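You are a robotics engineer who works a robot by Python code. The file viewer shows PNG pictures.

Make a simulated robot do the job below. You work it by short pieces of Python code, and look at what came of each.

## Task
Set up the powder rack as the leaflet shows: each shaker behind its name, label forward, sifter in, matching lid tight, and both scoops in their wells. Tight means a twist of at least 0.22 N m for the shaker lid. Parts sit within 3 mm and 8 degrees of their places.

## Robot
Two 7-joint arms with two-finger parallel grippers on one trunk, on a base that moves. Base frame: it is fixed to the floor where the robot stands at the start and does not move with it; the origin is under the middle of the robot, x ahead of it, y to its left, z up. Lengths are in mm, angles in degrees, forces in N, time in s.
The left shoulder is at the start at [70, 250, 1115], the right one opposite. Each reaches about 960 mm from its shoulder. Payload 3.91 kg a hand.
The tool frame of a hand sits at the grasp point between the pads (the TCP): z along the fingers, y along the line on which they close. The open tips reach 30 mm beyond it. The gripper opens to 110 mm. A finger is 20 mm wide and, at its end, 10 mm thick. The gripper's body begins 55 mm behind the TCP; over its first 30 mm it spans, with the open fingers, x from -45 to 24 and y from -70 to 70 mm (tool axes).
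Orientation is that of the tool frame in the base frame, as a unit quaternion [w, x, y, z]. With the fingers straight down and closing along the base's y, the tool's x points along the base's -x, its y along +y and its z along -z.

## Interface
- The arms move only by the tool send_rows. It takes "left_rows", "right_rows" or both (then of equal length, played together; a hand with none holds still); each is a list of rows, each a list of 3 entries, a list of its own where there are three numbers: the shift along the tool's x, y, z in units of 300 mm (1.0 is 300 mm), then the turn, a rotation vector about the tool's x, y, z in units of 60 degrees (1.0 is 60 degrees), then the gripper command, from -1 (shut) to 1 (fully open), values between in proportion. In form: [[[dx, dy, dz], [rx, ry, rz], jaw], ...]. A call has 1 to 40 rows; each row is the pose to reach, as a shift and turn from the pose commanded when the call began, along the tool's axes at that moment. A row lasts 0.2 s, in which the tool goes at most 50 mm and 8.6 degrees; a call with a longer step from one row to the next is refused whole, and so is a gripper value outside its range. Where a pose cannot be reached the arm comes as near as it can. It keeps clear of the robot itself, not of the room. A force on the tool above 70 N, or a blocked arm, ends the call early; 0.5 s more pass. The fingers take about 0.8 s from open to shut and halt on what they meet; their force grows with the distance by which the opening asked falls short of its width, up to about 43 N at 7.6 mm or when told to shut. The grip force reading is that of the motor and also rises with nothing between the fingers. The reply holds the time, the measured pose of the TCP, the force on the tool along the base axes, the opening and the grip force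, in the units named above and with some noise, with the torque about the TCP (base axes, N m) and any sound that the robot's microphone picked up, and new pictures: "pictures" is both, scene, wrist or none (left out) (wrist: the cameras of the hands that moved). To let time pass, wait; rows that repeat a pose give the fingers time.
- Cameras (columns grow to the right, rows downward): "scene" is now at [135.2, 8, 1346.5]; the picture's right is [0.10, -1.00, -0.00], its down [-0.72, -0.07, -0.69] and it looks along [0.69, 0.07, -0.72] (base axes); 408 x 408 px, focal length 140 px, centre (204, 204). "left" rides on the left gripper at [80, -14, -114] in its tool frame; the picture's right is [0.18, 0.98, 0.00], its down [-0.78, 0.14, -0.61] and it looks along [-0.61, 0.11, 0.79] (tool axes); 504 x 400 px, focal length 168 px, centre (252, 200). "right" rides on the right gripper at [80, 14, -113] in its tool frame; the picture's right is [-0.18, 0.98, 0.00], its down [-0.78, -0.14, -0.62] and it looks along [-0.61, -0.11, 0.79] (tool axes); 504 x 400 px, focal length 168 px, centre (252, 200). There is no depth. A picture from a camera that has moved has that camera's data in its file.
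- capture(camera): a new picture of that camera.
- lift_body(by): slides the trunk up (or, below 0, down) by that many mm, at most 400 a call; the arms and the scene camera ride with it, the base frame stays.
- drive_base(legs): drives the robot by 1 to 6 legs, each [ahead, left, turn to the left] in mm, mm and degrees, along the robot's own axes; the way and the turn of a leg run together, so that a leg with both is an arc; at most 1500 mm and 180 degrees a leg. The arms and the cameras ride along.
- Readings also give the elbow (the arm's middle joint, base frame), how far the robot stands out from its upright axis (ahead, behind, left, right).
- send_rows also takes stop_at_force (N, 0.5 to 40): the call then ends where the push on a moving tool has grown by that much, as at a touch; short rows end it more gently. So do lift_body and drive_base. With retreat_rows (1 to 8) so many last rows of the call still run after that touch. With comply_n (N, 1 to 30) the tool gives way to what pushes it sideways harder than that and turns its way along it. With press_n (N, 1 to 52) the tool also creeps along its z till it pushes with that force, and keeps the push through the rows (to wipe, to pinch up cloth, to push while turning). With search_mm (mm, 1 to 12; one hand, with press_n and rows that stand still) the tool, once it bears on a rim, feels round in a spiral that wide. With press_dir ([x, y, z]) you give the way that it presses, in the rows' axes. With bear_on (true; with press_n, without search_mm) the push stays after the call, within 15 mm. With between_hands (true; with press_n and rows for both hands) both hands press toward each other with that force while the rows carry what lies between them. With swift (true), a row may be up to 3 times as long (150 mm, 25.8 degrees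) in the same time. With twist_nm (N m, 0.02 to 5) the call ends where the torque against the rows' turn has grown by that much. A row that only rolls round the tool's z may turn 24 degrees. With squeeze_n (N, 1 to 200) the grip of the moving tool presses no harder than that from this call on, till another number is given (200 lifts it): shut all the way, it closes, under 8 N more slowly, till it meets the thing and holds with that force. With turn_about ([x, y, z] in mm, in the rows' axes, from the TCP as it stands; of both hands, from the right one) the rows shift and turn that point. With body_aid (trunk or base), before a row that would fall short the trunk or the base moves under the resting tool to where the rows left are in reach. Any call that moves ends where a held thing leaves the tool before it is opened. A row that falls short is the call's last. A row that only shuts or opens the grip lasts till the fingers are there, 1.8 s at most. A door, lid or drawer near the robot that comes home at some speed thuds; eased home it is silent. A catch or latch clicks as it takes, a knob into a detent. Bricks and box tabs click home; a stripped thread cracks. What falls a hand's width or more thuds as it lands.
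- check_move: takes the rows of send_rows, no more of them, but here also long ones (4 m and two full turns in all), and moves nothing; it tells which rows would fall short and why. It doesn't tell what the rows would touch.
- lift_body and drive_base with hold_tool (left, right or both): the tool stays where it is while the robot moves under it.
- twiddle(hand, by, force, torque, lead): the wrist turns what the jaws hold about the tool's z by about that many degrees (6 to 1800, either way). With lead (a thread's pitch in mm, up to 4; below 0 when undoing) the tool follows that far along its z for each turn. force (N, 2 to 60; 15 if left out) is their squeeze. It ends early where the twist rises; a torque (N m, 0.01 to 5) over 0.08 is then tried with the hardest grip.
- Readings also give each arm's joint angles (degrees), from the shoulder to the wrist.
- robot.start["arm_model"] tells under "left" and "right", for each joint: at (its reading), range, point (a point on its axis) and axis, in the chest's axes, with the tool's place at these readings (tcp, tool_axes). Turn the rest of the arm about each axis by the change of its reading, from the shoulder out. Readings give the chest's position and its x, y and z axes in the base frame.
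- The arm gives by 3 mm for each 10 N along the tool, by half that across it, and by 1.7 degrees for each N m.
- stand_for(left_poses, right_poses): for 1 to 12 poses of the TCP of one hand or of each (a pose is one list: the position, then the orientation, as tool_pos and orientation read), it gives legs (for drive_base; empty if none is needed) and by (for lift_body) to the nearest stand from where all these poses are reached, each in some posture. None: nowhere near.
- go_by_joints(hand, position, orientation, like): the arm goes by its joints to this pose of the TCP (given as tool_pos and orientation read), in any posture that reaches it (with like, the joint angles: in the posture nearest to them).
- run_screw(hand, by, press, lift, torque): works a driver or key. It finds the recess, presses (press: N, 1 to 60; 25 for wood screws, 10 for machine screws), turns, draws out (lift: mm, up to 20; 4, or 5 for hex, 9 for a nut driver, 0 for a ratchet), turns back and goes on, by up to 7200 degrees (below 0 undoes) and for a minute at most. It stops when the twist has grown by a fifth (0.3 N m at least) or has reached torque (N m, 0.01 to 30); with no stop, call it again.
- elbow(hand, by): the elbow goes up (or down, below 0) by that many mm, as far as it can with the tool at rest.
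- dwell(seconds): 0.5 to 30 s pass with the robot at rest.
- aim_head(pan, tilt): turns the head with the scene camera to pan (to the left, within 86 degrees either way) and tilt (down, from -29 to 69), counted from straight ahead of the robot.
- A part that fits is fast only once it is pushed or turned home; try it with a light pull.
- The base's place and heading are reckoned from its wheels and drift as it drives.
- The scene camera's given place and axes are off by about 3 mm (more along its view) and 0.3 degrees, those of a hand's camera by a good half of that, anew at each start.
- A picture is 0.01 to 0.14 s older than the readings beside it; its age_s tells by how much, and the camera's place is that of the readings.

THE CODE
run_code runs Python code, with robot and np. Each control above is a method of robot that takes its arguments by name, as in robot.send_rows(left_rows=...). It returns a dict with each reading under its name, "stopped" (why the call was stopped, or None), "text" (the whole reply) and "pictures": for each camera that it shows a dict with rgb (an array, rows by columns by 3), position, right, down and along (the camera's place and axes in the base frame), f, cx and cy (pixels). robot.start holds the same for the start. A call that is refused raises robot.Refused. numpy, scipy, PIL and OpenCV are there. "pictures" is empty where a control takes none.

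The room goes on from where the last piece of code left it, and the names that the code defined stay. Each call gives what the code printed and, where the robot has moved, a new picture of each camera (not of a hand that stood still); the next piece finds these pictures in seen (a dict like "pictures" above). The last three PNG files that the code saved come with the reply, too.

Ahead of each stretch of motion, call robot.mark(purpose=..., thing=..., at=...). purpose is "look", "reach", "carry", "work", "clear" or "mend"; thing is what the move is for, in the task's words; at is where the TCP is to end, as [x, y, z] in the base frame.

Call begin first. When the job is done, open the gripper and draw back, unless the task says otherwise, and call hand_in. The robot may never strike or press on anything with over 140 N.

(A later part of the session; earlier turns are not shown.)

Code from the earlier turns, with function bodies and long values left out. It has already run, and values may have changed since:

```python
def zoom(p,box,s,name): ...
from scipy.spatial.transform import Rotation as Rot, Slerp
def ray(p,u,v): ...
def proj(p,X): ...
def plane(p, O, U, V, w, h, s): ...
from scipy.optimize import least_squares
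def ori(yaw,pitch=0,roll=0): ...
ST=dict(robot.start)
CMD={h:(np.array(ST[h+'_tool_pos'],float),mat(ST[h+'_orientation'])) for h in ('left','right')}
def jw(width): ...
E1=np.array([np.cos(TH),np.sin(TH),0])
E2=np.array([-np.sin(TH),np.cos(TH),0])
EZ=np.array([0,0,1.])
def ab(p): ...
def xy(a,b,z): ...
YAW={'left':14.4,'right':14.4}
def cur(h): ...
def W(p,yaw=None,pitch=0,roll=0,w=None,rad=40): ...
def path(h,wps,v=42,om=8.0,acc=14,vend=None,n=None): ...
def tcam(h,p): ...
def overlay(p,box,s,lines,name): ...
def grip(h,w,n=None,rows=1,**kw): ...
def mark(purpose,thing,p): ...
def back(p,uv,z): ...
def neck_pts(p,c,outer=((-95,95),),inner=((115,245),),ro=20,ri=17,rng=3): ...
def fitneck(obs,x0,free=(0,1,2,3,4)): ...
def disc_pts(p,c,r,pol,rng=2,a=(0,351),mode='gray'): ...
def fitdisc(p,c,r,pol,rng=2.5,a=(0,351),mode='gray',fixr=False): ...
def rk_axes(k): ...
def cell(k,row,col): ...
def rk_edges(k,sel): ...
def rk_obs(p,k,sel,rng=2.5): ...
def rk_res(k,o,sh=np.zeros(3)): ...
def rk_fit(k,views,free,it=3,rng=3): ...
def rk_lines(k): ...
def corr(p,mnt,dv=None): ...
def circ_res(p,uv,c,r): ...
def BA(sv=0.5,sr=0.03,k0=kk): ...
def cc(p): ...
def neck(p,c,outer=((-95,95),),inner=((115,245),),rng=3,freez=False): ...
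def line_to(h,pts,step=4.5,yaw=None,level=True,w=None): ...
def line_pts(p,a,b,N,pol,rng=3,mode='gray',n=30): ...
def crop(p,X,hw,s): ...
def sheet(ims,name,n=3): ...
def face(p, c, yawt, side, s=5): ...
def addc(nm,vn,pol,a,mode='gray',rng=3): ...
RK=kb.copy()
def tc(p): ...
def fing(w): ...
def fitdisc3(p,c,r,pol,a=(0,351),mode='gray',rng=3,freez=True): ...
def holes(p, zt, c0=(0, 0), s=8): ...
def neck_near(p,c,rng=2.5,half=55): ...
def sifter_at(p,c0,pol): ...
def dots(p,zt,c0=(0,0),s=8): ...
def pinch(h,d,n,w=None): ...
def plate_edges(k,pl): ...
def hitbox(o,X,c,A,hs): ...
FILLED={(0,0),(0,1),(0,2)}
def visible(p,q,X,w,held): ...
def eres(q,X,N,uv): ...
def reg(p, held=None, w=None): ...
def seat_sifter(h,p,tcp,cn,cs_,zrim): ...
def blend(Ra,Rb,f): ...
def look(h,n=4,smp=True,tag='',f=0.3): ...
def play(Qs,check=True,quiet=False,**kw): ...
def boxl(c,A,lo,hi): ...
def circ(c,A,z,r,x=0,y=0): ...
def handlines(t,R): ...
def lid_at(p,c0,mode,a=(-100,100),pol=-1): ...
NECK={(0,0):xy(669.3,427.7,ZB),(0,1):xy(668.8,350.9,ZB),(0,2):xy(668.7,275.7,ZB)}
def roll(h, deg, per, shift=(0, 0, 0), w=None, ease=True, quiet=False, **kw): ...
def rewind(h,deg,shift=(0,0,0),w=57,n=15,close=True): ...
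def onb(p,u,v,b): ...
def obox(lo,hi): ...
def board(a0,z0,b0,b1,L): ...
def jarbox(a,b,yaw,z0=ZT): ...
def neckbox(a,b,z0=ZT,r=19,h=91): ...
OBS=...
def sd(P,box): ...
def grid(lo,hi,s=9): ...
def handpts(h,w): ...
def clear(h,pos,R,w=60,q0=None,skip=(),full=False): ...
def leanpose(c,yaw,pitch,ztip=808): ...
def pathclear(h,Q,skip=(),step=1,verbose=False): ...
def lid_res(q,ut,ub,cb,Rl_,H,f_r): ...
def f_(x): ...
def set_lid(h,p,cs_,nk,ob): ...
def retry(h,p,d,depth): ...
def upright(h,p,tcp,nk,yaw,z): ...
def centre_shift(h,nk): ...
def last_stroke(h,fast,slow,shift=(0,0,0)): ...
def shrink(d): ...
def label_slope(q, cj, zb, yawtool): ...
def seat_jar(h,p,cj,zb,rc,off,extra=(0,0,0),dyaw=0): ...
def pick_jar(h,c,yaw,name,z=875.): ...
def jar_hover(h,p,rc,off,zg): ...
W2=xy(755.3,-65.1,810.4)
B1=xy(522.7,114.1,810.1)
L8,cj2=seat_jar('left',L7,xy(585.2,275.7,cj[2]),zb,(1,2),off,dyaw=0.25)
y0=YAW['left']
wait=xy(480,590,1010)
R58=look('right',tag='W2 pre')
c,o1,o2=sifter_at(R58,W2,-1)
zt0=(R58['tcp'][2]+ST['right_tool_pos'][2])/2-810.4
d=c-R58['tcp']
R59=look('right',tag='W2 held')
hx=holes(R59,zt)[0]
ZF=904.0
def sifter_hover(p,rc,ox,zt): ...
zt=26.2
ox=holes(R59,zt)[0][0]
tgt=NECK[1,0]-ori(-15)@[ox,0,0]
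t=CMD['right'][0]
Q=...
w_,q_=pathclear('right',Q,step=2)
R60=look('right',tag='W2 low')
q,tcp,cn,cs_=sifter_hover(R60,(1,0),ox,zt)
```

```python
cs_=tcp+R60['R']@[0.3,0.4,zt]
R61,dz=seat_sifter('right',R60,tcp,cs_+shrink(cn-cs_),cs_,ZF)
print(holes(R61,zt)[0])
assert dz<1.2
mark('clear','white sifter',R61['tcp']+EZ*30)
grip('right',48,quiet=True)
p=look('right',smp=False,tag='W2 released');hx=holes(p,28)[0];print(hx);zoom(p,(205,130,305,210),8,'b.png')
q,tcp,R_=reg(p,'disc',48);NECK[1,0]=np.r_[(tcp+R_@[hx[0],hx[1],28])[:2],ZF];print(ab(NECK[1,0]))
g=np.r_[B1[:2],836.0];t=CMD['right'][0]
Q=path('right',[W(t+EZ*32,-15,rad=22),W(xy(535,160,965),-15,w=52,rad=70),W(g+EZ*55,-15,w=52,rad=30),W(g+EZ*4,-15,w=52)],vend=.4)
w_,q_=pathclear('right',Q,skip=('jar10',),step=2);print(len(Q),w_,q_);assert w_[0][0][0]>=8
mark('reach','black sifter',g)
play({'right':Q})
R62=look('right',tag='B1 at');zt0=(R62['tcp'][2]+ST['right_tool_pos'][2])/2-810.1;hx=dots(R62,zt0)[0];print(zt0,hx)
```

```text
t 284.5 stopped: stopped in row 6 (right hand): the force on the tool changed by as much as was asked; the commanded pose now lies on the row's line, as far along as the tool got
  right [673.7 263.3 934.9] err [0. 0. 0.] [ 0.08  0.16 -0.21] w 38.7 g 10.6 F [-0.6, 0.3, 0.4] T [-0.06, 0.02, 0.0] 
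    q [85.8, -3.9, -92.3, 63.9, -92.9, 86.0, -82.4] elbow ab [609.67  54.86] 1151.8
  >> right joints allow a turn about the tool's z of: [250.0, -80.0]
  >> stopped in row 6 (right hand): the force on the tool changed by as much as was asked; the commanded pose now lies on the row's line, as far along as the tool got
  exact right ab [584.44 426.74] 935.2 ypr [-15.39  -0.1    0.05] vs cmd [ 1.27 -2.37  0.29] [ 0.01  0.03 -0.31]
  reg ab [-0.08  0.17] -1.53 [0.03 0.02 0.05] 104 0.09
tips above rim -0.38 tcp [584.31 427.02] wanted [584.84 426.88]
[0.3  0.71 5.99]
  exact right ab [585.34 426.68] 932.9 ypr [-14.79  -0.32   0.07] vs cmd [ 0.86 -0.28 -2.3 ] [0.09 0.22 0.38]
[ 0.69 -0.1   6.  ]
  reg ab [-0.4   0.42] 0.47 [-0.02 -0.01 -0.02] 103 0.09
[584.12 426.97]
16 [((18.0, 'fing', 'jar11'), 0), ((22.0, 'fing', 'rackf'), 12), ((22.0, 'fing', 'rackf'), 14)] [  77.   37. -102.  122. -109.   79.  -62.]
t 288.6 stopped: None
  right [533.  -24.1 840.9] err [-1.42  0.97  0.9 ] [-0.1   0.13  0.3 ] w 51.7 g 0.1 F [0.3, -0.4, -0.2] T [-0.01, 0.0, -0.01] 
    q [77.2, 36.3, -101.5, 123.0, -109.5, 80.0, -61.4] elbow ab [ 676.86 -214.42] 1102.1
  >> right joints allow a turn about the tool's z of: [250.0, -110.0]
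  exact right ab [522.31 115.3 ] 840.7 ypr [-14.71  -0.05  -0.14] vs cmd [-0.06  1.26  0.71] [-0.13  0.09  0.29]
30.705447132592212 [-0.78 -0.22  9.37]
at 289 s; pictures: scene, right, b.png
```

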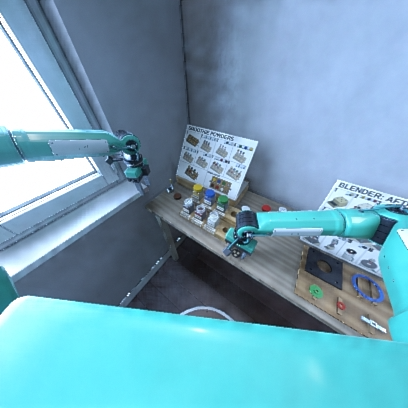

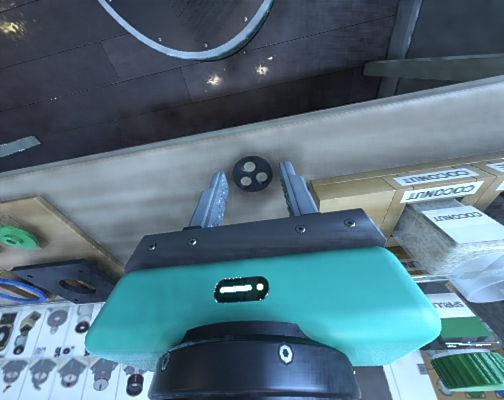

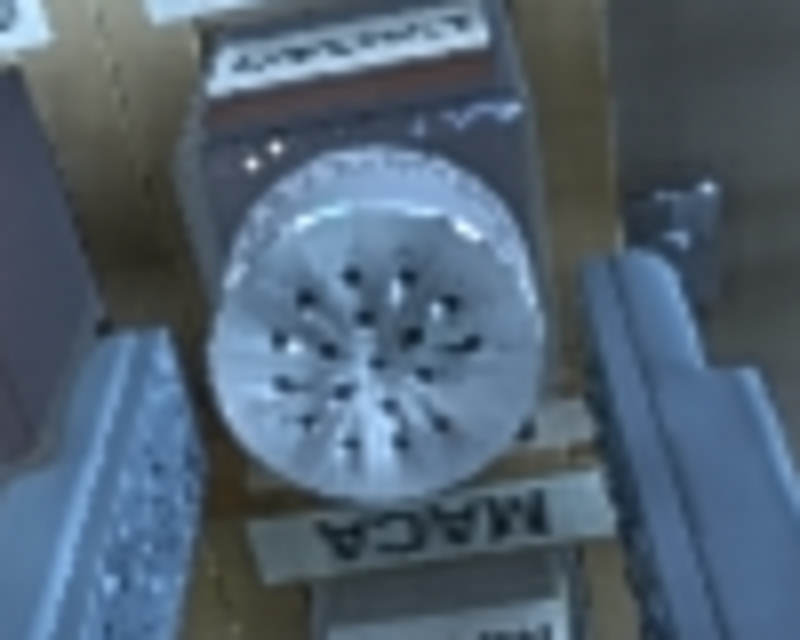

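```python
pinch('right',-EZ*(zt0-25.7)+R62['R']@[hx[0],hx[1],0],10)
assert 37<ST['right_width']<42
R63=look('right',tag='B1 held')
zt=(R63['tcp'][2]+ST['right_tool_pos'][2])/2-810.1;hx=dots(R63,zt)[0];print(zt,hx);ox=hx[0]
tgt=NECK[1,2]-ori(-15)@[ox,0,0];tgt[2]=ZF+8.4+zt+7
t=CMD['right'][0]
Q=path('right',[W(t+EZ*125,-15,rad=70),W([*tgt[:2],972],-15,rad=22),W(tgt,-15)],vend=.5)
w_,q_=pathclear('right',Q,step=2);print(len(Q),w_,q_);assert w_[0][0][0]>=8
mark('carry','black sifter',tgt-EZ*11)
play({'right':Q})
R64=look('right',tag='B1 low');print(dots(R64,zt)[0],ox)
q,tcp,cn,cs_=sifter_hover(R64,(1,2),ox,zt)
overlay(q,(205,130,305,210),11,[circ(cn,np.eye(3),0,17),circ(cn,np.eye(3),0,20.1),circ(cs_,np.eye(3),0,20.1)],'a.png')
for p in (R60,R61):
    q_,_,_=reg(p,'disc',39);print(ab(neck(q_,NECK[1,1])[0]),ab(neck(q_,NECK[1,2])[0]))
```

```text
t 290.1 stopped: None
  right [533.6 -25.4 835.6] err [-1.46 -1.18 -0.11] [-0.08 -0.01  0.21] w 38.9 g 8.7 F [-1.2, 1.0, 2.1] T [0.07, -0.02, 0.01] 
    q [76.8, 36.3, -101.8, 122.7, -110.0, 79.7, -61.6] elbow ab [ 673.91 -216.15] 1101.3
  >> right joints allow a turn about the tool's z of: [250.0, -110.0]
  exact right ab [522.51 114.5 ] 837.2 ypr [-14.68  -0.05  -0.18] vs cmd [-0.72 -0.42  1.49] [-0.12  0.07  0.23]
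26.29543851318988 [ 0.15 -0.44  8.92]
12 [((12.0, 'fing', 'jar12'), 11), ((15.0, 'fing', 'jar12'), 10), ((27.0, 'fing', 'rackf'), 0)] [ 87.  19. -92.  96. -94.  87. -73.]
t 292.8 stopped: None
  right [638.4 112.4 946.1] err [ 1.15 -0.74  0.4 ] [-0.21  0.14  0.3 ] w 38.9 g 9.6 F [-0.8, -0.4, 0.0] T [0.02, 0.02, 0.0] 
    q [87.1, 18.7, -92.3, 96.6, -93.3, 87.2, -72.8] elbow ab [675.63 -89.28] 1158.7
  >> right joints allow a turn about the tool's z of: [240.0, -90.0]
  exact right ab [586.34 273.02] 946.1 ypr [-14.73   0.02  -0.28] vs cmd [-0.23 -1.18  0.42] [-0.28  0.05  0.27]
[-0.06 -0.18  9.37] 0.1517159178203246
  reg ab [0.61 0.11] -0.9 [ 0.01 -0.   -0.01] 123 0.11
neck [584.97 274.62] 0.1 stored [586.1  274.22] sifter [586.8  273.01] 918.9
  reg ab [0.65 0.43] -0.66 [ 0.03 -0.01 -0.04] 111 0.08
[585.3  350.88] [585.14 274.35]
  reg ab [-0.08  0.17] -1.53 [0.03 0.02 0.05] 104 0.09
[585.11 350.9 ] [584.94 274.16]
at 293 s; pictures: scene, right, a.png
```

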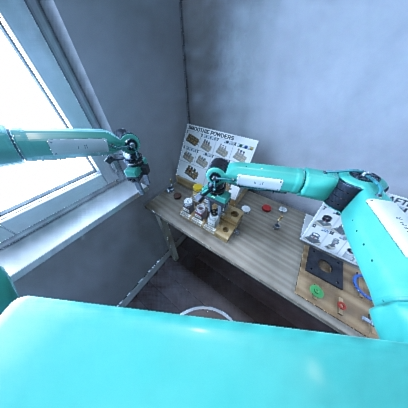

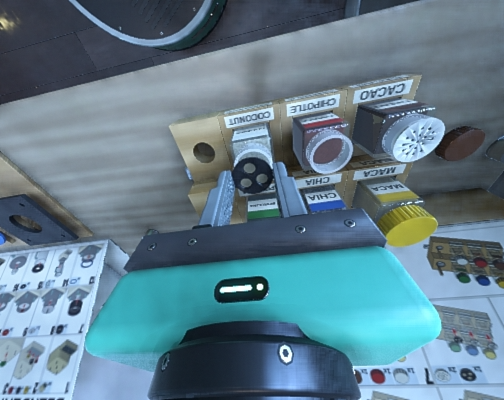

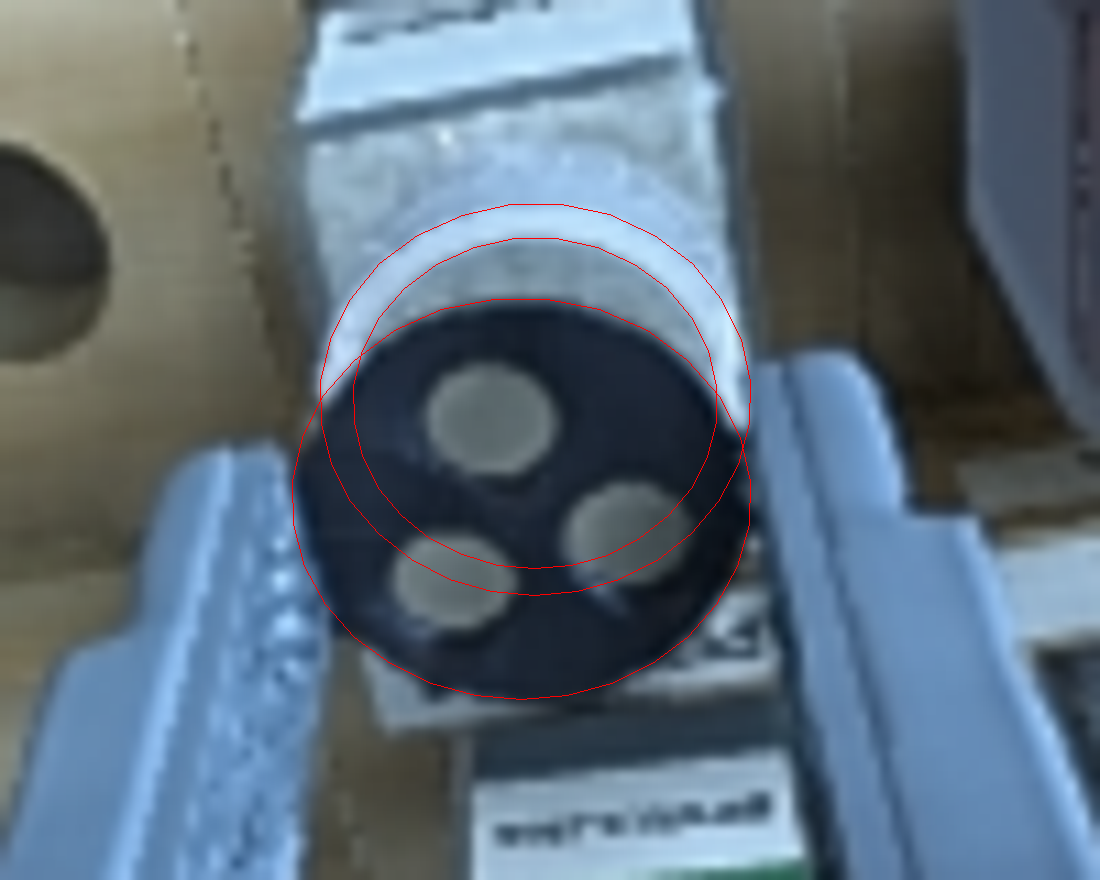

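```python
mark('carry','black sifter into the COCONUT shaker',np.r_[cn[:2],ZF+28])
R65,dz=seat_sifter('right',R64,tcp,cs_+shrink(cn-cs_),cs_,ZF)
zoom(R65,(130,60,390,280),4,'/tmp/a.png')
```

```text
t 294.6 stopped: stopped in row 6 (right hand): the force on the tool changed by as much as was asked; the commanded pose now lies on the row's line, as far along as the tool got
  right [635.9 114.5 934.4] err [0. 0. 0.] [-0.03 -0.    0.21] w 38.9 g 8.7 F [-0.6, 0.6, -0.2] T [0.04, 0.01, -0.03] 
    q [86.3, 18.3, -92.9, 96.2, -94.1, 86.4, -72.7] elbow ab [670.31 -84.49] 1152.0
  >> right joints allow a turn about the tool's z of: [250.0, -90.0]
  >> stopped in row 6 (right hand): the force on the tool changed by as much as was asked; the commanded pose now lies on the row's line, as far along as the tool got
  exact right ab [584.8  274.76] 934.4 ypr [-14.7   -0.09  -0.19] vs cmd [ 0.08 -0.46 -0.05] [-0.08  0.11  0.22]
  reg ab [0.91 0.19] -0.39 [ 0.01 -0.   -0.04] 118 0.12
tips above rim -0.04 tcp [585.69 274.91] wanted [585.56 274.35]
at 295 s; pictures: scene, right, a.png
```

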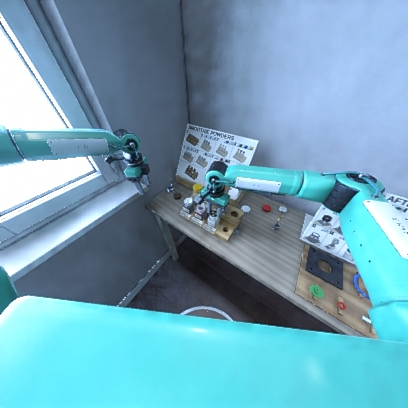

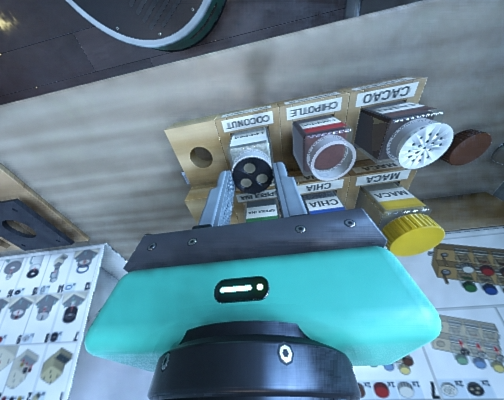

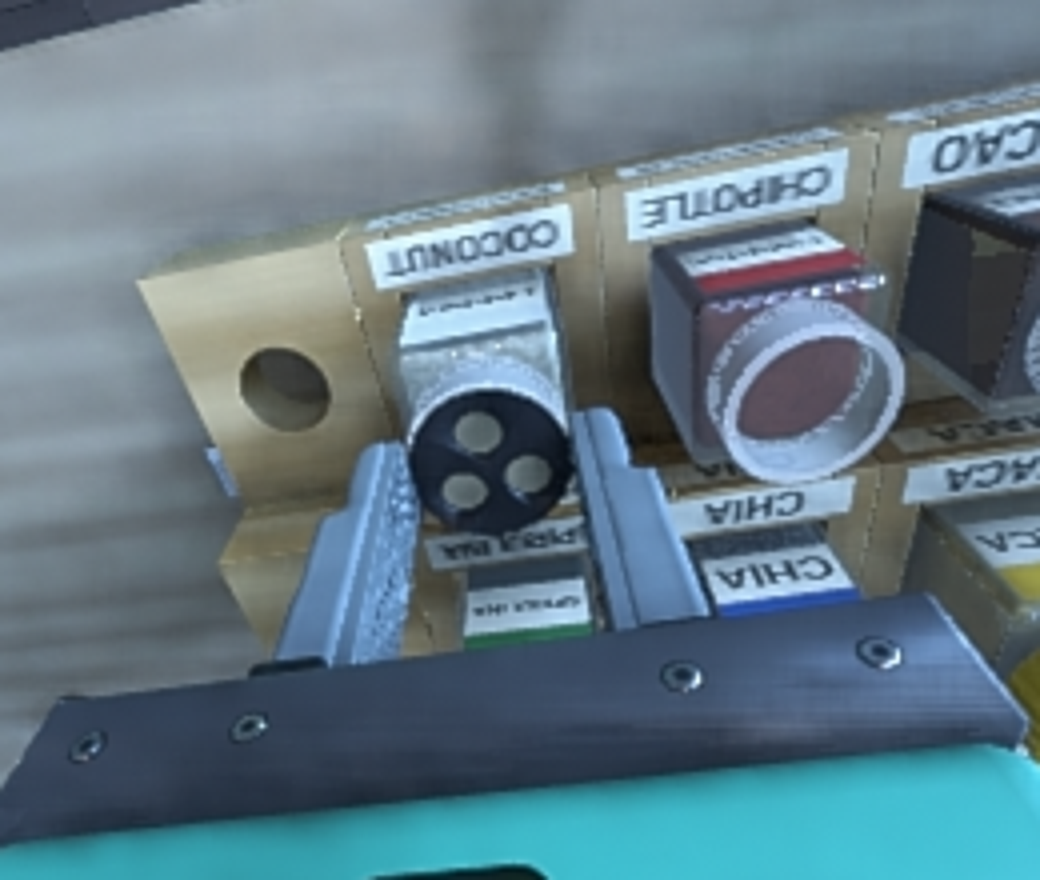

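```python
mark('clear','black sifter in COCONUT',R65['tcp'])
grip('right',48)
R66=look('right',tag='coconut sifter released');q,tcp,R_=reg(R66)
d_,r_=dots(R66,28);c_=tcp+R_@[d_[0],d_[1],28];print(d_,r_,ab(c_),c_[2])
zoom(R66,(190,110,320,230),7,'/tmp/a.png')
cW=xy(909.3,10.4,810.4)
for yaw in (-15,-30,0):
  for pitch in (0,4,6,8,10,12):
    p_,R2=leanpose(cW,yaw,pitch,806);o=clear('right',p_,R2,56,full=True);print(yaw,pitch,o[2][:3],round(o[1],1),o[0].round())
```

```text
t 295.2 stopped: None
  right [636.2 114.3 934.4] err [0.22 0.26 0.05] [-0.11  0.09  0.15] w 48.0 g 0.0 F [0.2, 0.3, -0.1] T [0.0, 0.0, -0.02] 
    q [86.3, 18.3, -92.9, 96.2, -94.1, 86.4, -72.8] elbow ab [670.31 -84.49] 1152.0
  >> right joints allow a turn about the tool's z of: [250.0, -90.0]
  exact right ab [585.15 274.71] 934.4 ypr [-14.69  -0.1   -0.27] vs cmd [ 0.33 -0.14  0.1 ] [-0.13  0.12  0.16]
  reg ab [0.95 0.13] -0.51 [ 0.01 -0.   -0.05] 125 0.1
[1.25 0.39 9.41] [5.48 5.39 5.29] [584.78 275.04] 905.9380206821277
-15 0 [(-3.0, 'wrist', 'wall'), (5.0, 'fore', 'wall'), (12.0, 'fore', 'leaf2')] 0.0 [  78.   43.  -93.   65.  -93.   76. -128.]
-15 4 [(12.0, 'wrist', 'wall'), (18.0, 'fore', 'leaf2'), (18.0, 'motor', 'wall')] 0.0 [  79.   45.  -94.   69.  -97.   74. -124.]
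-15 6 [(20.0, 'wrist', 'wall'), (21.0, 'fore', 'leaf2'), (21.0, 'motor', 'wall')] 0.0 [  79.   45.  -95.   71.  -99.   72. -122.]
-15 8 [(24.0, 'motor', 'wall'), (25.0, 'fore', 'leaf2'), (27.0, 'wrist', 'wall')] 0.0 [  79.   46.  -95.   73. -101.   71. -120.]
-15 10 [(28.0, 'fore', 'leaf2'), (28.0, 'motor', 'wall'), (35.0, 'wrist', 'wall')] 0.0 [  79.   47.  -96.   75. -103.   70. -119.]
-15 12 [(31.0, 'fore', 'leaf2'), (31.0, 'motor', 'wall'), (35.0, 'cam', 'scoopS')] 0.0 [  79.   47.  -96.   77. -105.   69. -117.]
-30 0 [(-3.0, 'wrist', 'wall'), (3.0, 'motor', 'wall'), (5.0, 'fore', 'wall')] 0.0 [  78.   43.  -93.   65.  -93.   76. -113.]
-30 4 [(9.0, 'motor', 'wall'), (12.0, 'wrist', 'wall'), (20.0, 'fore', 'leaf2')] 0.0 [  79.   44.  -94.   69.  -97.   74. -109.]
-30 6 [(12.0, 'motor', 'wall'), (19.0, 'wrist', 'wall'), (25.0, 'fore', 'leaf2')] 0.0 [  79.   45.  -95.   71.  -99.   73. -107.]
-30 8 [(15.0, 'motor', 'wall'), (26.0, 'wrist', 'wall'), (29.0, 'fore', 'leaf2')] 0.0 [  79.   45.  -96.   72. -101.   73. -105.]
-30 10 [(18.0, 'motor', 'wall'), (33.0, 'body', 'wall'), (33.0, 'fore', 'leaf2')] 0.0 [  80.   45.  -97.   74. -103.   72. -103.]
-30 12 [(22.0, 'motor', 'wall'), (36.0, 'body', 'wall'), (37.0, 'fing', 'wall')] 0.0 [  80.   46.  -97.   75. -106.   71. -101.]
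0 0 [(-3.0, 'wrist', 'wall'), (3.0, 'motor', 'wall'), (5.0, 'fore', 'wall')] 0.0 [  78.   43.  -93.   65.  -93.   76. -143.]
0 4 [(9.0, 'motor', 'wall'), (12.0, 'wrist', 'wall'), (16.0, 'fore', 'leaf2')] 0.0 [  78.   45.  -94.   70.  -96.   73. -140.]
0 6 [(12.0, 'motor', 'wall'), (18.0, 'fore', 'leaf2'), (19.0, 'wrist', 'wall')] 0.0 [  78.   46.  -94.   72.  -98.   71. -138.]
0 8 [(15.0, 'motor', 'wall'), (20.0, 'fore', 'leaf2'), (26.0, 'wrist', 'wall')] 0.0 [  78.   47.  -94.   74. -100.   70. -136.]
0 10 [(18.0, 'motor', 'wall'), (22.0, 'fore', 'leaf2'), (33.0, 'body', 'wall')] 0.0 [  78.   48.  -95.   75. -102.   68. -135.]
0 12 [(22.0, 'motor', 'wall'), (24.0, 'fore', 'leaf2'), (35.0, 'cam', 'scoopS')] 0.0 [  78.   49.  -95.   77. -104.   66. -133.]
at 295 s; pictures: scene, right, a.png
```

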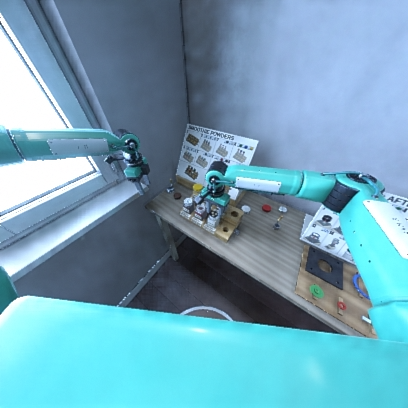

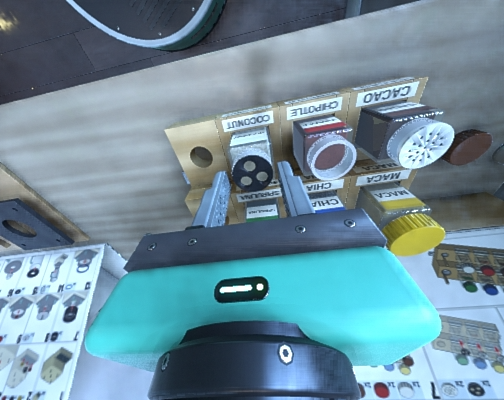

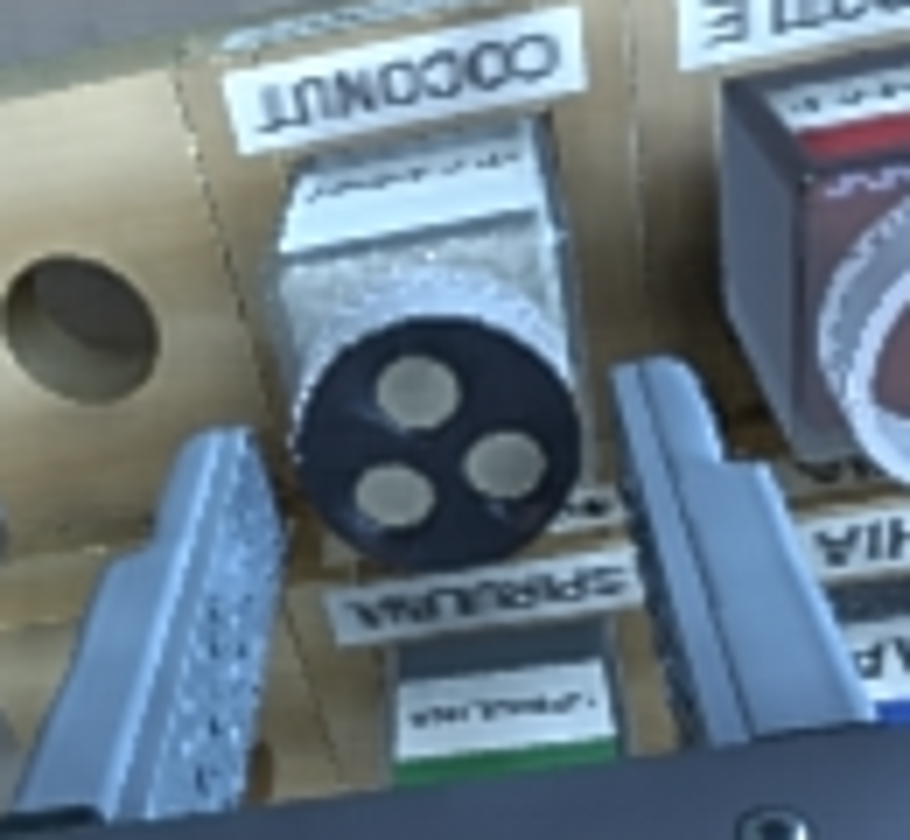

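```python
NECK[1,2]=xy(584.9,274.8,ZF);NECK[1,1]=xy(585.2,350.9,ZF)
pW,RW=leanpose(cW,-15,6,806)
hov=pW+EZ*22
Q=path('right',[W(xy(585,272,975),-15,0,w=50,rad=25),W(xy(690,140,990),-15,3,w=56,rad=80),W(xy(880,20,935),-15,6,w=56,rad=60),W(hov,-15,6,w=56)])
print(len(Q),pathclear('right',Q,skip=('jar12',),verbose=True))
```

```text
0 [(19.0, 'fing', 'jar11'), (50.0, 'fing', 'jar02')] 0 -73.0 [674. -84.] 1154.0
1 [(34.0, 'fing', 'jar11'), (49.0, 'fing', 'jar02')] 0 -73.0 [675. -88.] 1165.0
2 [(32.0, 'fing', 'jar02'), (51.0, 'fing', 'jar01')] 0 -75.0 [ 680. -112.] 1174.0
3 [(9.0, 'fing', 'jar02'), (72.0, 'fing', 'jar01')] 0 -77.0 [ 685. -148.] 1177.0
4 [(27.0, 'fing', 'jar02'), (83.0, 'fing', 'rackb')] 0 -81.0 [ 686. -182.] 1179.0
5 [(56.0, 'fing', 'jar02'), (83.0, 'fing', 'rackb')] 0 -85.0 [ 685. -213.] 1180.0
6 [(80.0, 'fing', 'rackb'), (82.0, 'fing', 'jar02')] 0 -90.0 [ 682. -240.] 1178.0
7 [(77.0, 'fing', 'scoopS'), (81.0, 'fing', 'rackb')] 0 -95.0 [ 678. -260.] 1176.0
8 [(58.0, 'fing', 'scoopS'), (98.0, 'fing', 'rackb')] 0 -100.0 [ 675. -275.] 1172.0
9 [(50.0, 'fing', 'scoopS'), (112.0, 'wrist', 'wall')] 0 -106.0 [ 672. -285.] 1168.0
10 [(66.0, 'fing', 'scoopS'), (80.0, 'wrist', 'wall')] 0 -111.0 [ 670. -292.] 1163.0
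11 [(52.0, 'wrist', 'wall'), (54.0, 'motor', 'wall')] 0 -116.0 [ 670. -293.] 1155.0
12 [(35.0, 'wrist', 'wall'), (36.0, 'motor', 'wall')] 0 -119.0 [ 670. -289.] 1144.0
13 [(26.0, 'wrist', 'wall'), (27.0, 'motor', 'wall')] 0 -121.0 [ 670. -285.] 1135.0
14 [(21.0, 'wrist', 'wall'), (23.0, 'motor', 'wall')] 0 -122.0 [ 670. -281.] 1129.0
15 [(20.0, 'wrist', 'wall'), (21.0, 'motor', 'wall')] 0 -122.0 [ 670. -280.] 1127.0
16 ([((9.0, 'fing', 'jar02'), 3), ((19.0, 'fing', 'jar11'), 0), ((20.0, 'wrist', 'wall'), 15)], array([  80.,   46.,  -93.,   73.,  -99.,   74., -122.]))
at 295 s; pictures: none, as the robot has not moved
```

```python
Q=path('right',[W(xy(583,268,985),-15,0,w=50,rad=35),W(xy(660,140,1000),-15,3,w=56,rad=80),W(xy(880,20,935),-15,6,w=56,rad=60),W(hov,-15,6,w=56)])
pc=pathclear('right',Q,skip=('jar12',));print(len(Q),pc)
assert pc[0][0][0][0]>15
mark('reach','white sifter for CHIPOTLE',pW)
play({'right':Q})
R67=look('right',tag='over W4')
c,o1,o2=sifter_at(R67,cW,-1);print(ab(c),c[2])
overlay(R67,(170,110,330,250),6,[circ(c,np.eye(3),0,20.15)],'/tmp/a.png')
```

```text
16 ([((20.0, 'fing', 'jar11'), 0), ((20.0, 'wrist', 'wall'), 15), ((21.0, 'wrist', 'wall'), 14)], array([  80.,   46.,  -93.,   73.,  -99.,   75., -122.]))
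t 299.9 stopped: None
  right [ 877.4 -225.1  856.4] err [-0.58 -0.61 -1.44] [0.22 0.07 0.05] w 55.5 g 0.1 F [0.6, 0.1, 0.2] T [-0.02, -0.03, 0.03] 
    q [79.2, 47.0, -92.4, 74.1, -99.5, 74.6, -121.6] elbow ab [ 670.73 -286.98] 1126.3
  >> right joints allow a turn about the tool's z of: [290.0, -50.0]
  exact right ab [906.16   9.6 ] 858.1 ypr [-15.02   6.01   0.19] vs cmd [-0.21 -0.77  0.26] [ 0.18 -0.06  0.  ]
in tool [ 0.5   0.31 47.91] 0.38 free z [ 1.82  0.56 45.43] 0.23
[910.68  10.07] 810.4
at 300 s; pictures: scene, right, a.png
```

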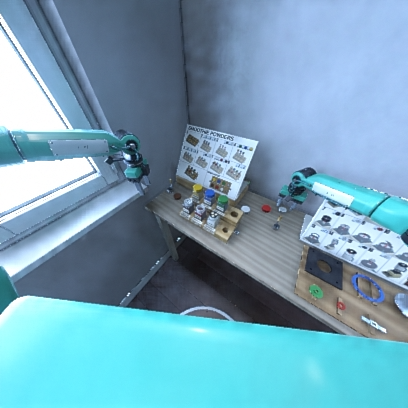

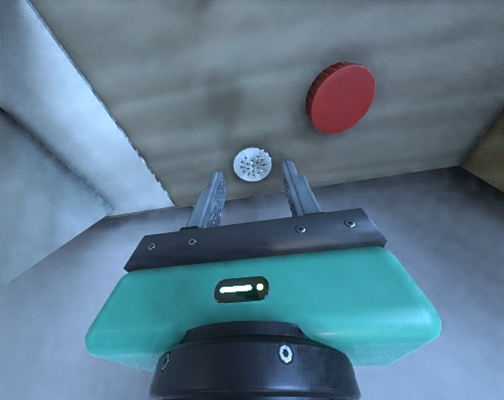

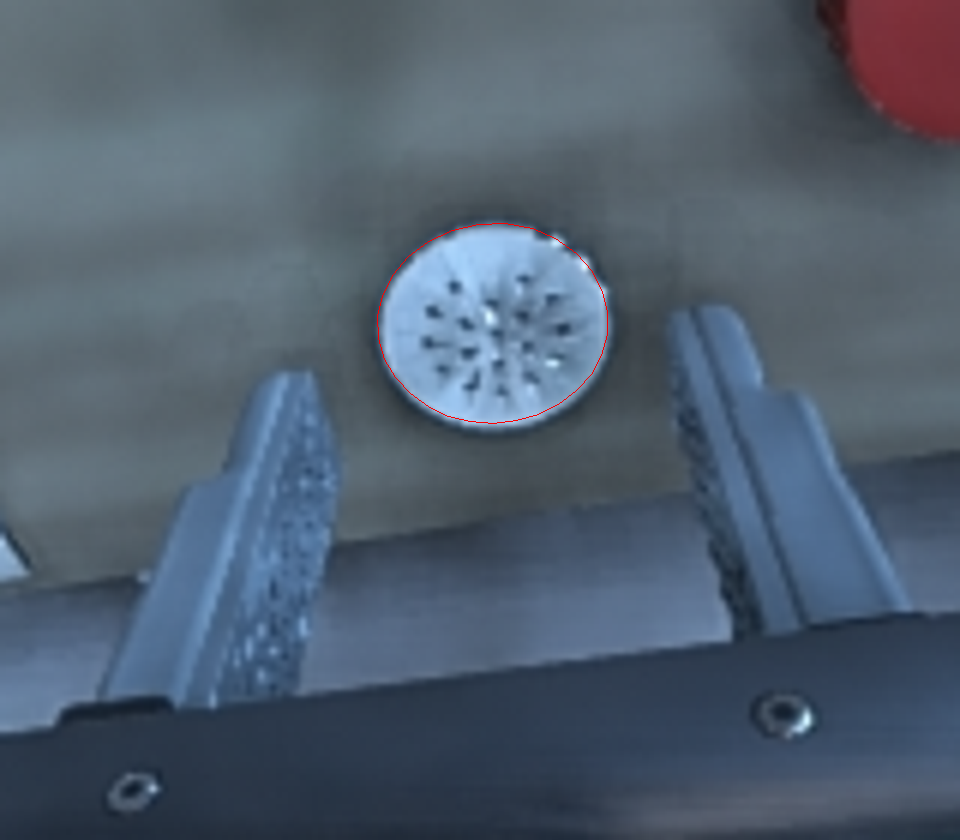

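```python
pW,RW=leanpose(c,-15,6,806.2)
Q=path('right',[W(pW,-15,6,w=50)],v=14,acc=6)
play({'right':Q})
R68=look('right',tag='at W4')
c,o1,o2=sifter_at(R68,c,-1);print(ab(c),c[2])
```

```text
t 301.1 stopped: None
  right [ 877.1 -223.6  835.4] err [-2.12  1.57 -0.64] [0.11 0.09 0.04] w 52.4 g 0.0 F [0.7, -0.4, -0.5] T [0.01, 0.02, 0.0] 
    q [80.2, 46.2, -96.0, 73.0, -98.0, 72.1, -121.7] elbow ab [ 668.17 -280.11] 1120.4
  >> right joints allow a turn about the tool's z of: [290.0, -50.0]
  exact right ab [906.54  10.65] 835.3 ypr [-14.95   5.81   0.14] vs cmd [-0.82  0.83 -0.75] [0.19 0.15 0.07]
in tool [-0.79 -0.41 25.09] 0.34 free z [-0.2  -0.29 24.13] 0.29
[909.86  10.31] 810.4
at 301 s; pictures: scene, right
```

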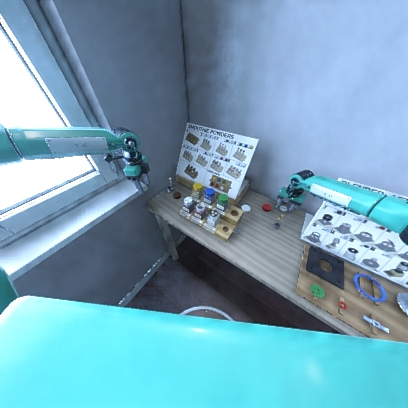

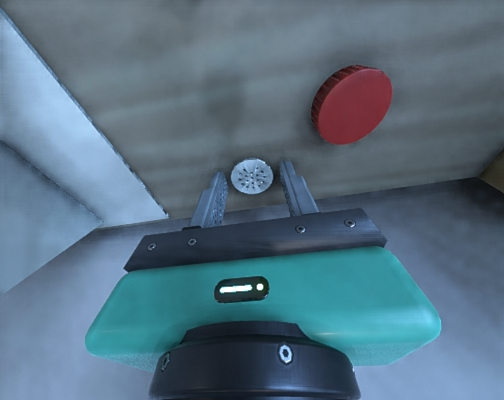

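```python
pinch('right',np.array([0,0,0.7]),10)
R69=look('right',tag='W4 pinched')
c,o1,o2=sifter_at(R69,c,-1);print(ab(c),c[2]);print(holes(R69,o1[2]))
zoom(R69,(190,110,320,230),7,'/tmp/a.png')
```

```text
t 302.6 stopped: None
  right [ 877.7 -224.5  836.1] err [-0.7  -0.16  0.12] [0.05 0.04 0.02] w 38.6 g 11.9 F [0.1, 0.2, 0.9] T [0.01, 0.0, 0.02] 
    q [80.2, 46.2, -95.8, 72.9, -97.9, 72.2, -121.8] elbow ab [ 668.17 -280.11] 1120.4
  >> right joints allow a turn about the tool's z of: [290.0, -50.0]
  exact right ab [907.25   9.52] 835.0 ypr [-14.99   5.7    0.2 ] vs cmd [ 0.4  -1.28 -0.97] [0.22 0.19 0.01]
in tool [ 1.12  0.43 24.62] 0.44 free z [ 1.06  0.42 24.72] 0.44
[908.59  10.04] 810.4
(array([1.13, 0.61, 5.82]), 19, np.float64(0.11134314033777404))
at 303 s; pictures: scene, right, a.png
```

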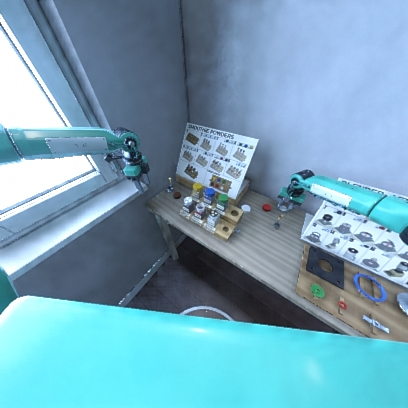

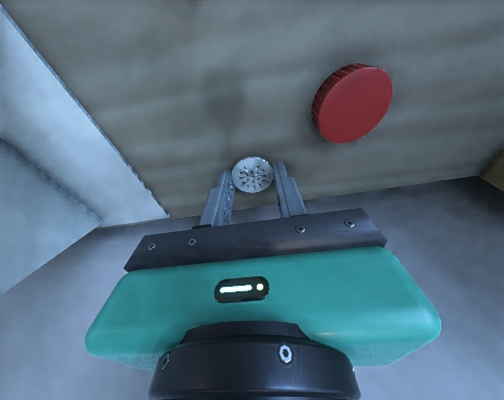

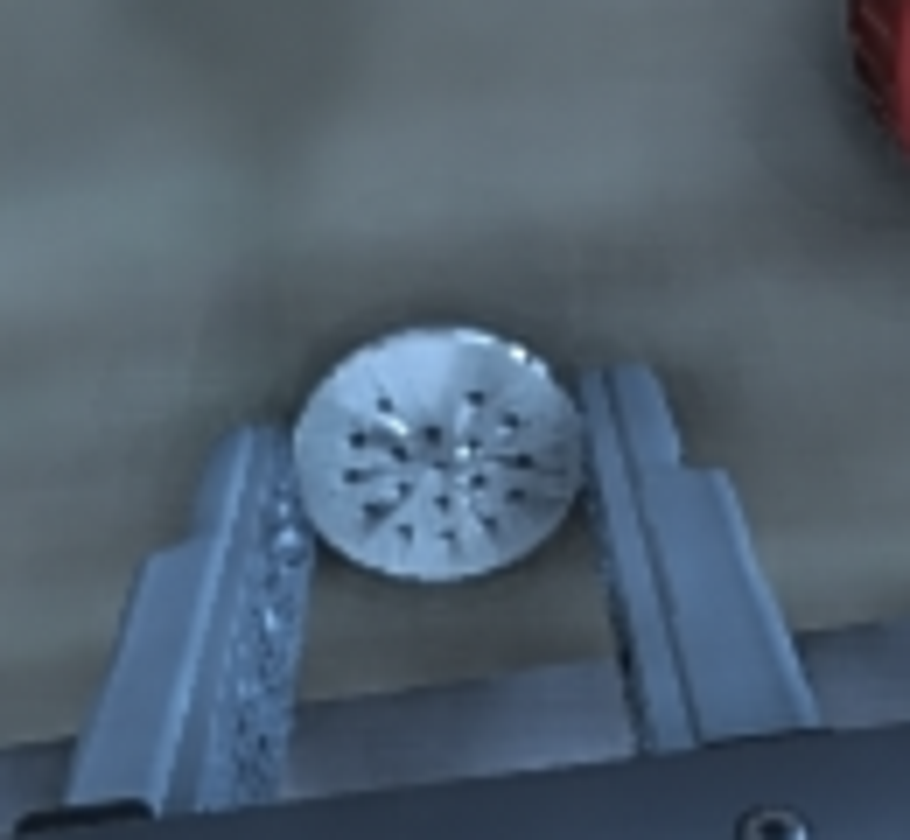

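```python
zt,ox=25.2,0.8
RW=ori(-15,5.8);top=NECK[1,1]+EZ*(8.4+8);hov=top-RW@[ox,0,zt];p0=cur('right')[:3]
Q=path('right',[W(p0+xy(-10,0,0)*1+EZ*90,-15,5.8,rad=50),W(xy(660,140,1005),-15,5.8,rad=80),W(np.r_[hov[:2],1000]+xy(0,-10,0),-15,5.8,rad=45),W(hov,-15,5.8)],vend=0.5)
pc=pathclear('right',Q,skip=('jar11',));print(len(Q),pc, xy(-10,0,0))
assert pc[0][0][0][0]>12
mark('carry','white sifter into the CHIPOTLE shaker',hov-EZ*14)
play({'right':Q})
R70=look('right',tag='W4 over chipotle')
q,tcp,cn,cs_=sifter_hover(R70,(1,1),ox,zt);print(holes(R70,zt))
overlay(q,(190,110,320,230),7,[circ(cn,np.eye(3),0,17.04),circ(cn,np.eye(3),0,20.14),circ(cs_,np.eye(3),0,20.15)],'/tmp/a.png')
```

```text
19 ([((19.0, 'wrist', 'wall'), 0), ((21.0, 'wrist', 'wall'), 1), ((24.0, 'fing', 'jar10'), 18)], array([ 90.,   7., -95.,  83., -95.,  87., -74.])) [-9.66  2.59  0.  ]
t 307.4 stopped: None
  right [654.5 189.2 945.8] err [0.11 1.26 0.25] [-0.07 -0.2   0.04] w 38.6 g 11.7 F [-0.1, 0.3, 0.2] T [0.05, -0.02, 0.0] 
    q [90.1, 7.0, -94.3, 84.5, -95.5, 87.3, -72.7] elbow ab [647.01 -11.84] 1162.1
  >> right joints allow a turn about the tool's z of: [250.0, -90.0]
  exact right ab [584.69 351.05] 946.4 ypr [-15.04   6.02   0.04] vs cmd [ 1.24 -0.18  0.89] [-0.02 -0.22 -0.04]
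  reg ab [-0.16  0.72] -0.5 [ 0.02 -0.   -0.02] 111 0.08
neck [585.36 350.91] 0.08 stored [585.2 350.9] sifter [586.37 351.81] 920.8
(array([0.89, 0.73, 5.83]), 19, np.float64(0.24201711177790575))
at 307 s; pictures: scene, right, a.png
```

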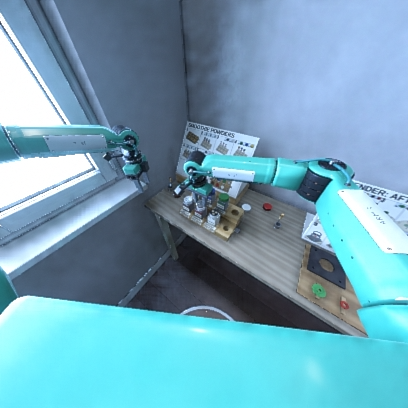

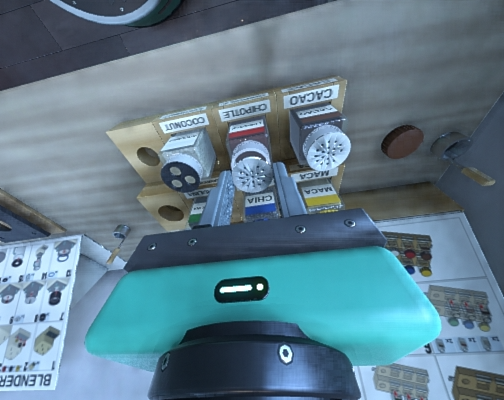

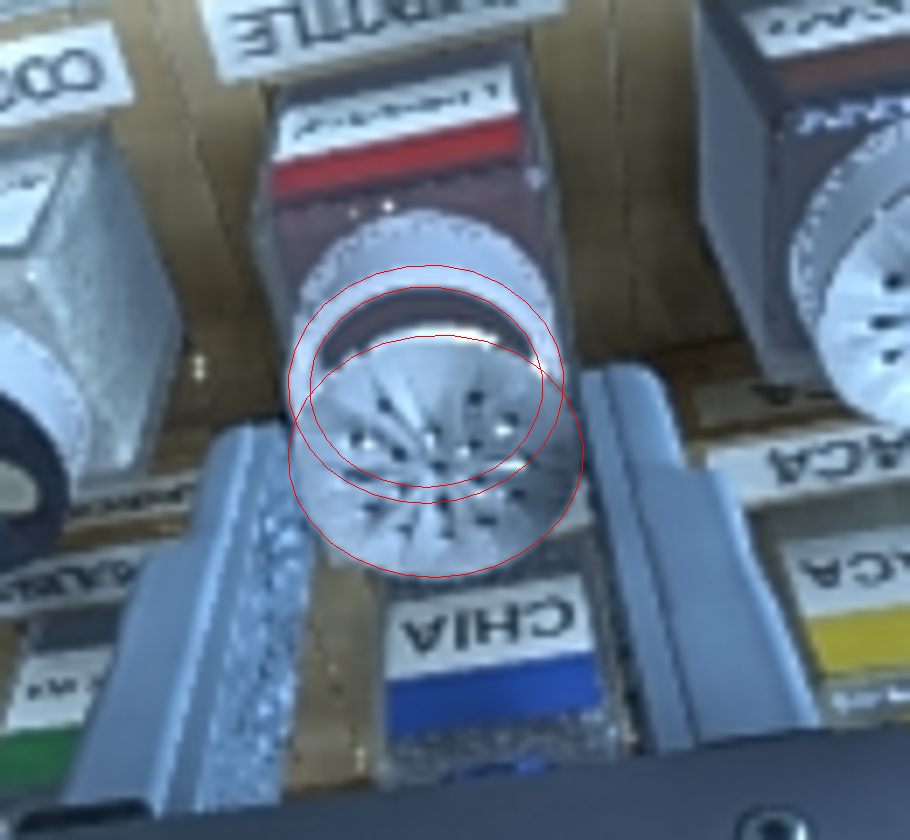

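```python
cs2=cs_+E2*0.45
R71,dz=seat_sifter('right',R70,tcp,cs2+shrink(cn-cs2),cs2,ZF)
print(holes(R71,zt))
zoom(R71,(190,110,320,230),7,'/tmp/a.png')
```

```text
t 308.8 stopped: stopped in row 5 (right hand): the force on the tool changed by as much as was asked; the commanded pose now lies on the row's line, as far along as the tool got
  right [653.8 189.  938.8] err [0. 0. 0.] [-0.18 -0.12  0.04] w 38.6 g 11.9 F [0.5, 0.0, -0.1] T [0.0, -0.03, 0.01] 
    q [89.6, 6.9, -94.7, 84.4, -95.9, 86.9, -72.6] elbow ab [647.01  -7.19] 1162.8
  >> right joints allow a turn about the tool's z of: [250.0, -90.0]
  >> stopped in row 5 (right hand): the force on the tool changed by as much as was asked; the commanded pose now lies on the row's line, as far along as the tool got
  exact right ab [584.66 352.05] 938.5 ypr [-15.07   6.1    0.07] vs cmd [ 2.05 -0.26 -0.32] [-0.01 -0.25 -0.05]
  reg ab [-0.96 -0.15] 0.49 [-0.01  0.02 -0.01] 106 0.09
tips above rim 4.94 tcp [583.66 351.86] wanted [583.87 350.9 ]
(array([0.86, 0.46, 6.07]), 19, np.float64(0.16774298128929477))
at 309 s; pictures: scene, right, a.png
```

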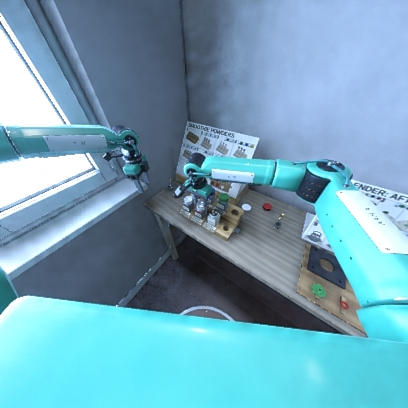

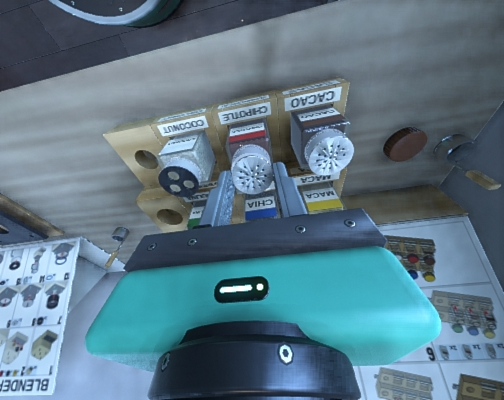

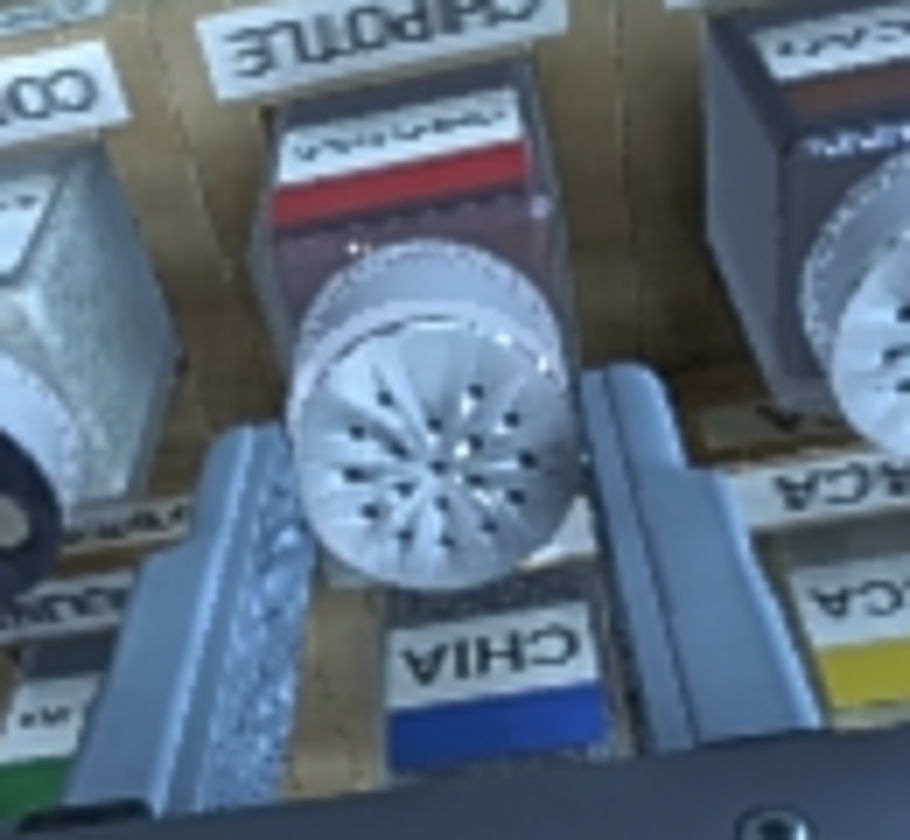

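```python
from scipy.ndimage import gaussian_filter,minimum_filter
def hole_uv(p,zt,s=8):
    q=tc(p);a=plane(q,[-22,-22,zt],[1,0,0],[0,1,0],44,44,s).astype(float)@[.3,.55,.15]
    D=gaussian_filter(a,.7*s)-gaussian_filter(a,1.8*s);mn=(D==minimum_filter(D,3*s))&(D<-4)
    P=np.argwhere(mn)[:,::-1]/s-22;P=P[np.linalg.norm(P-[.8,.4],axis=1)<15]
    return P,proj(q,np.c_[P,np.full(len(P),zt)])
def sif_pose(p,zt,r1=None):
    P,uv=hole_uv(p,zt);q=tc(p);c=P[np.argmin(np.linalg.norm(P-[.8,.4],axis=1))]
    d=np.linalg.norm(P-c,axis=1);k=np.round(d/6).astype(int)
    def f(x):
        R=Rot.from_euler('y',x[3],degrees=True).as_matrix();n=R[:,2];out=[]
        for (u,v),kk in zip(uv,k):
            o,dd=ray(q,u,v);X=o+dd*((x[:3]-o)@n)/(dd@n);l=R.T@(X-x[:3])
            out+=[np.hypot(*l[:2])-kk*(r1 or x[4])] if kk else list(l[:2])
        return np.r_[out,(x[2]-zt)*(0.1 if r1 else 10),(x[4]-6)*1e-3]
    o=least_squares(f,[*c,zt,0,6],loss='soft_l1',f_scale=.2);return o.x,np.median(np.abs(o.fun)),len(P)
for P_ in (R69,R70,R71): print(sif_pose(P_,25.2))
q,tcp,R_=reg(R71,'disc')
print(neck(q,NECK[1,1],outer=((130,230),),inner=((150,210),)))
print(ab(neck_near(q,NECK[1,1],half=30)[0]))
```

```text
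(array([ 0.73,  0.55, 25.2 ,  1.04,  5.83]), np.float64(0.08786926364770054), 20)
(array([ 0.81,  0.68, 25.2 ,  6.63,  6.05]), np.float64(0.1680617572746046), 19)
(array([ 1.03,  0.47, 25.2 , -6.64,  5.92]), np.float64(0.07525587551618784), 20)
  reg ab [-0.96 -0.15] 0.49 [-0.01  0.02 -0.01] 106 0.09
(array([656.27, 187.5 , 904.  ]), np.float64(0.5419544215904669))
[584.94 351.51]
at 309 s; pictures: none, as the robot has not moved
```

```python
topc=R71['tcp']+R71['R']@[1.0,0,zt]
t1=topc+EZ*2.5-E2*1.1-ori(-15,-0.5)@[1.0,0,zt]
mark('mend','white sifter into the CHIPOTLE shaker',t1-EZ*9)
play({'right':path('right',[W(t1,-15,-0.5)],v=12,om=3,acc=6)})
R72=look('right',tag='W4 levelled')
ox=1.0
q,tcp,cn,cs_=sifter_hover(R72,(1,1),ox,zt);print(holes(R72,zt),sif_pose(R72,zt))
overlay(q,(190,110,320,230),7,[circ(cn,np.eye(3),0,17.04),circ(cn,np.eye(3),0,20.14),circ(cs_,np.eye(3),0,20.15)],'/tmp/a.png')
```

```text
t 310.0 stopped: None
  right [655.7 187.3 941.8] err [-2.68  0.35  0.8 ] [-0.21 -0.24  0.05] w 38.6 g 11.7 F [-0.3, 1.4, -0.1] T [0.02, 0.01, 0.04] 
    q [88.3, 7.9, -92.3, 82.1, -91.3, 87.2, -76.4] elbow ab [650.68 -16.25] 1153.1
  >> right joints allow a turn about the tool's z of: [250.0, -90.0]
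  exact right ab [586.45 350.23] 942.8 ypr [-15.05  -0.18  -0.14] vs cmd [-1.27 -0.44  1.79] [-0.22 -0.27 -0.04]
  reg ab [-0.02  0.16] -0.87 [-0.    0.02  0.01] 113 0.09
neck [585.25 351.27] 0.27 stored [585.2 350.9] sifter [585.31 350.33] 916.7
(array([0.9 , 0.51, 6.08]), 19, np.float64(0.11878515445531646)) (array([ 1.04,  0.52, 25.2 , -5.26,  5.95]), np.float64(0.06774325146276983), 20)
at 310 s; pictures: scene, right, a.png
```

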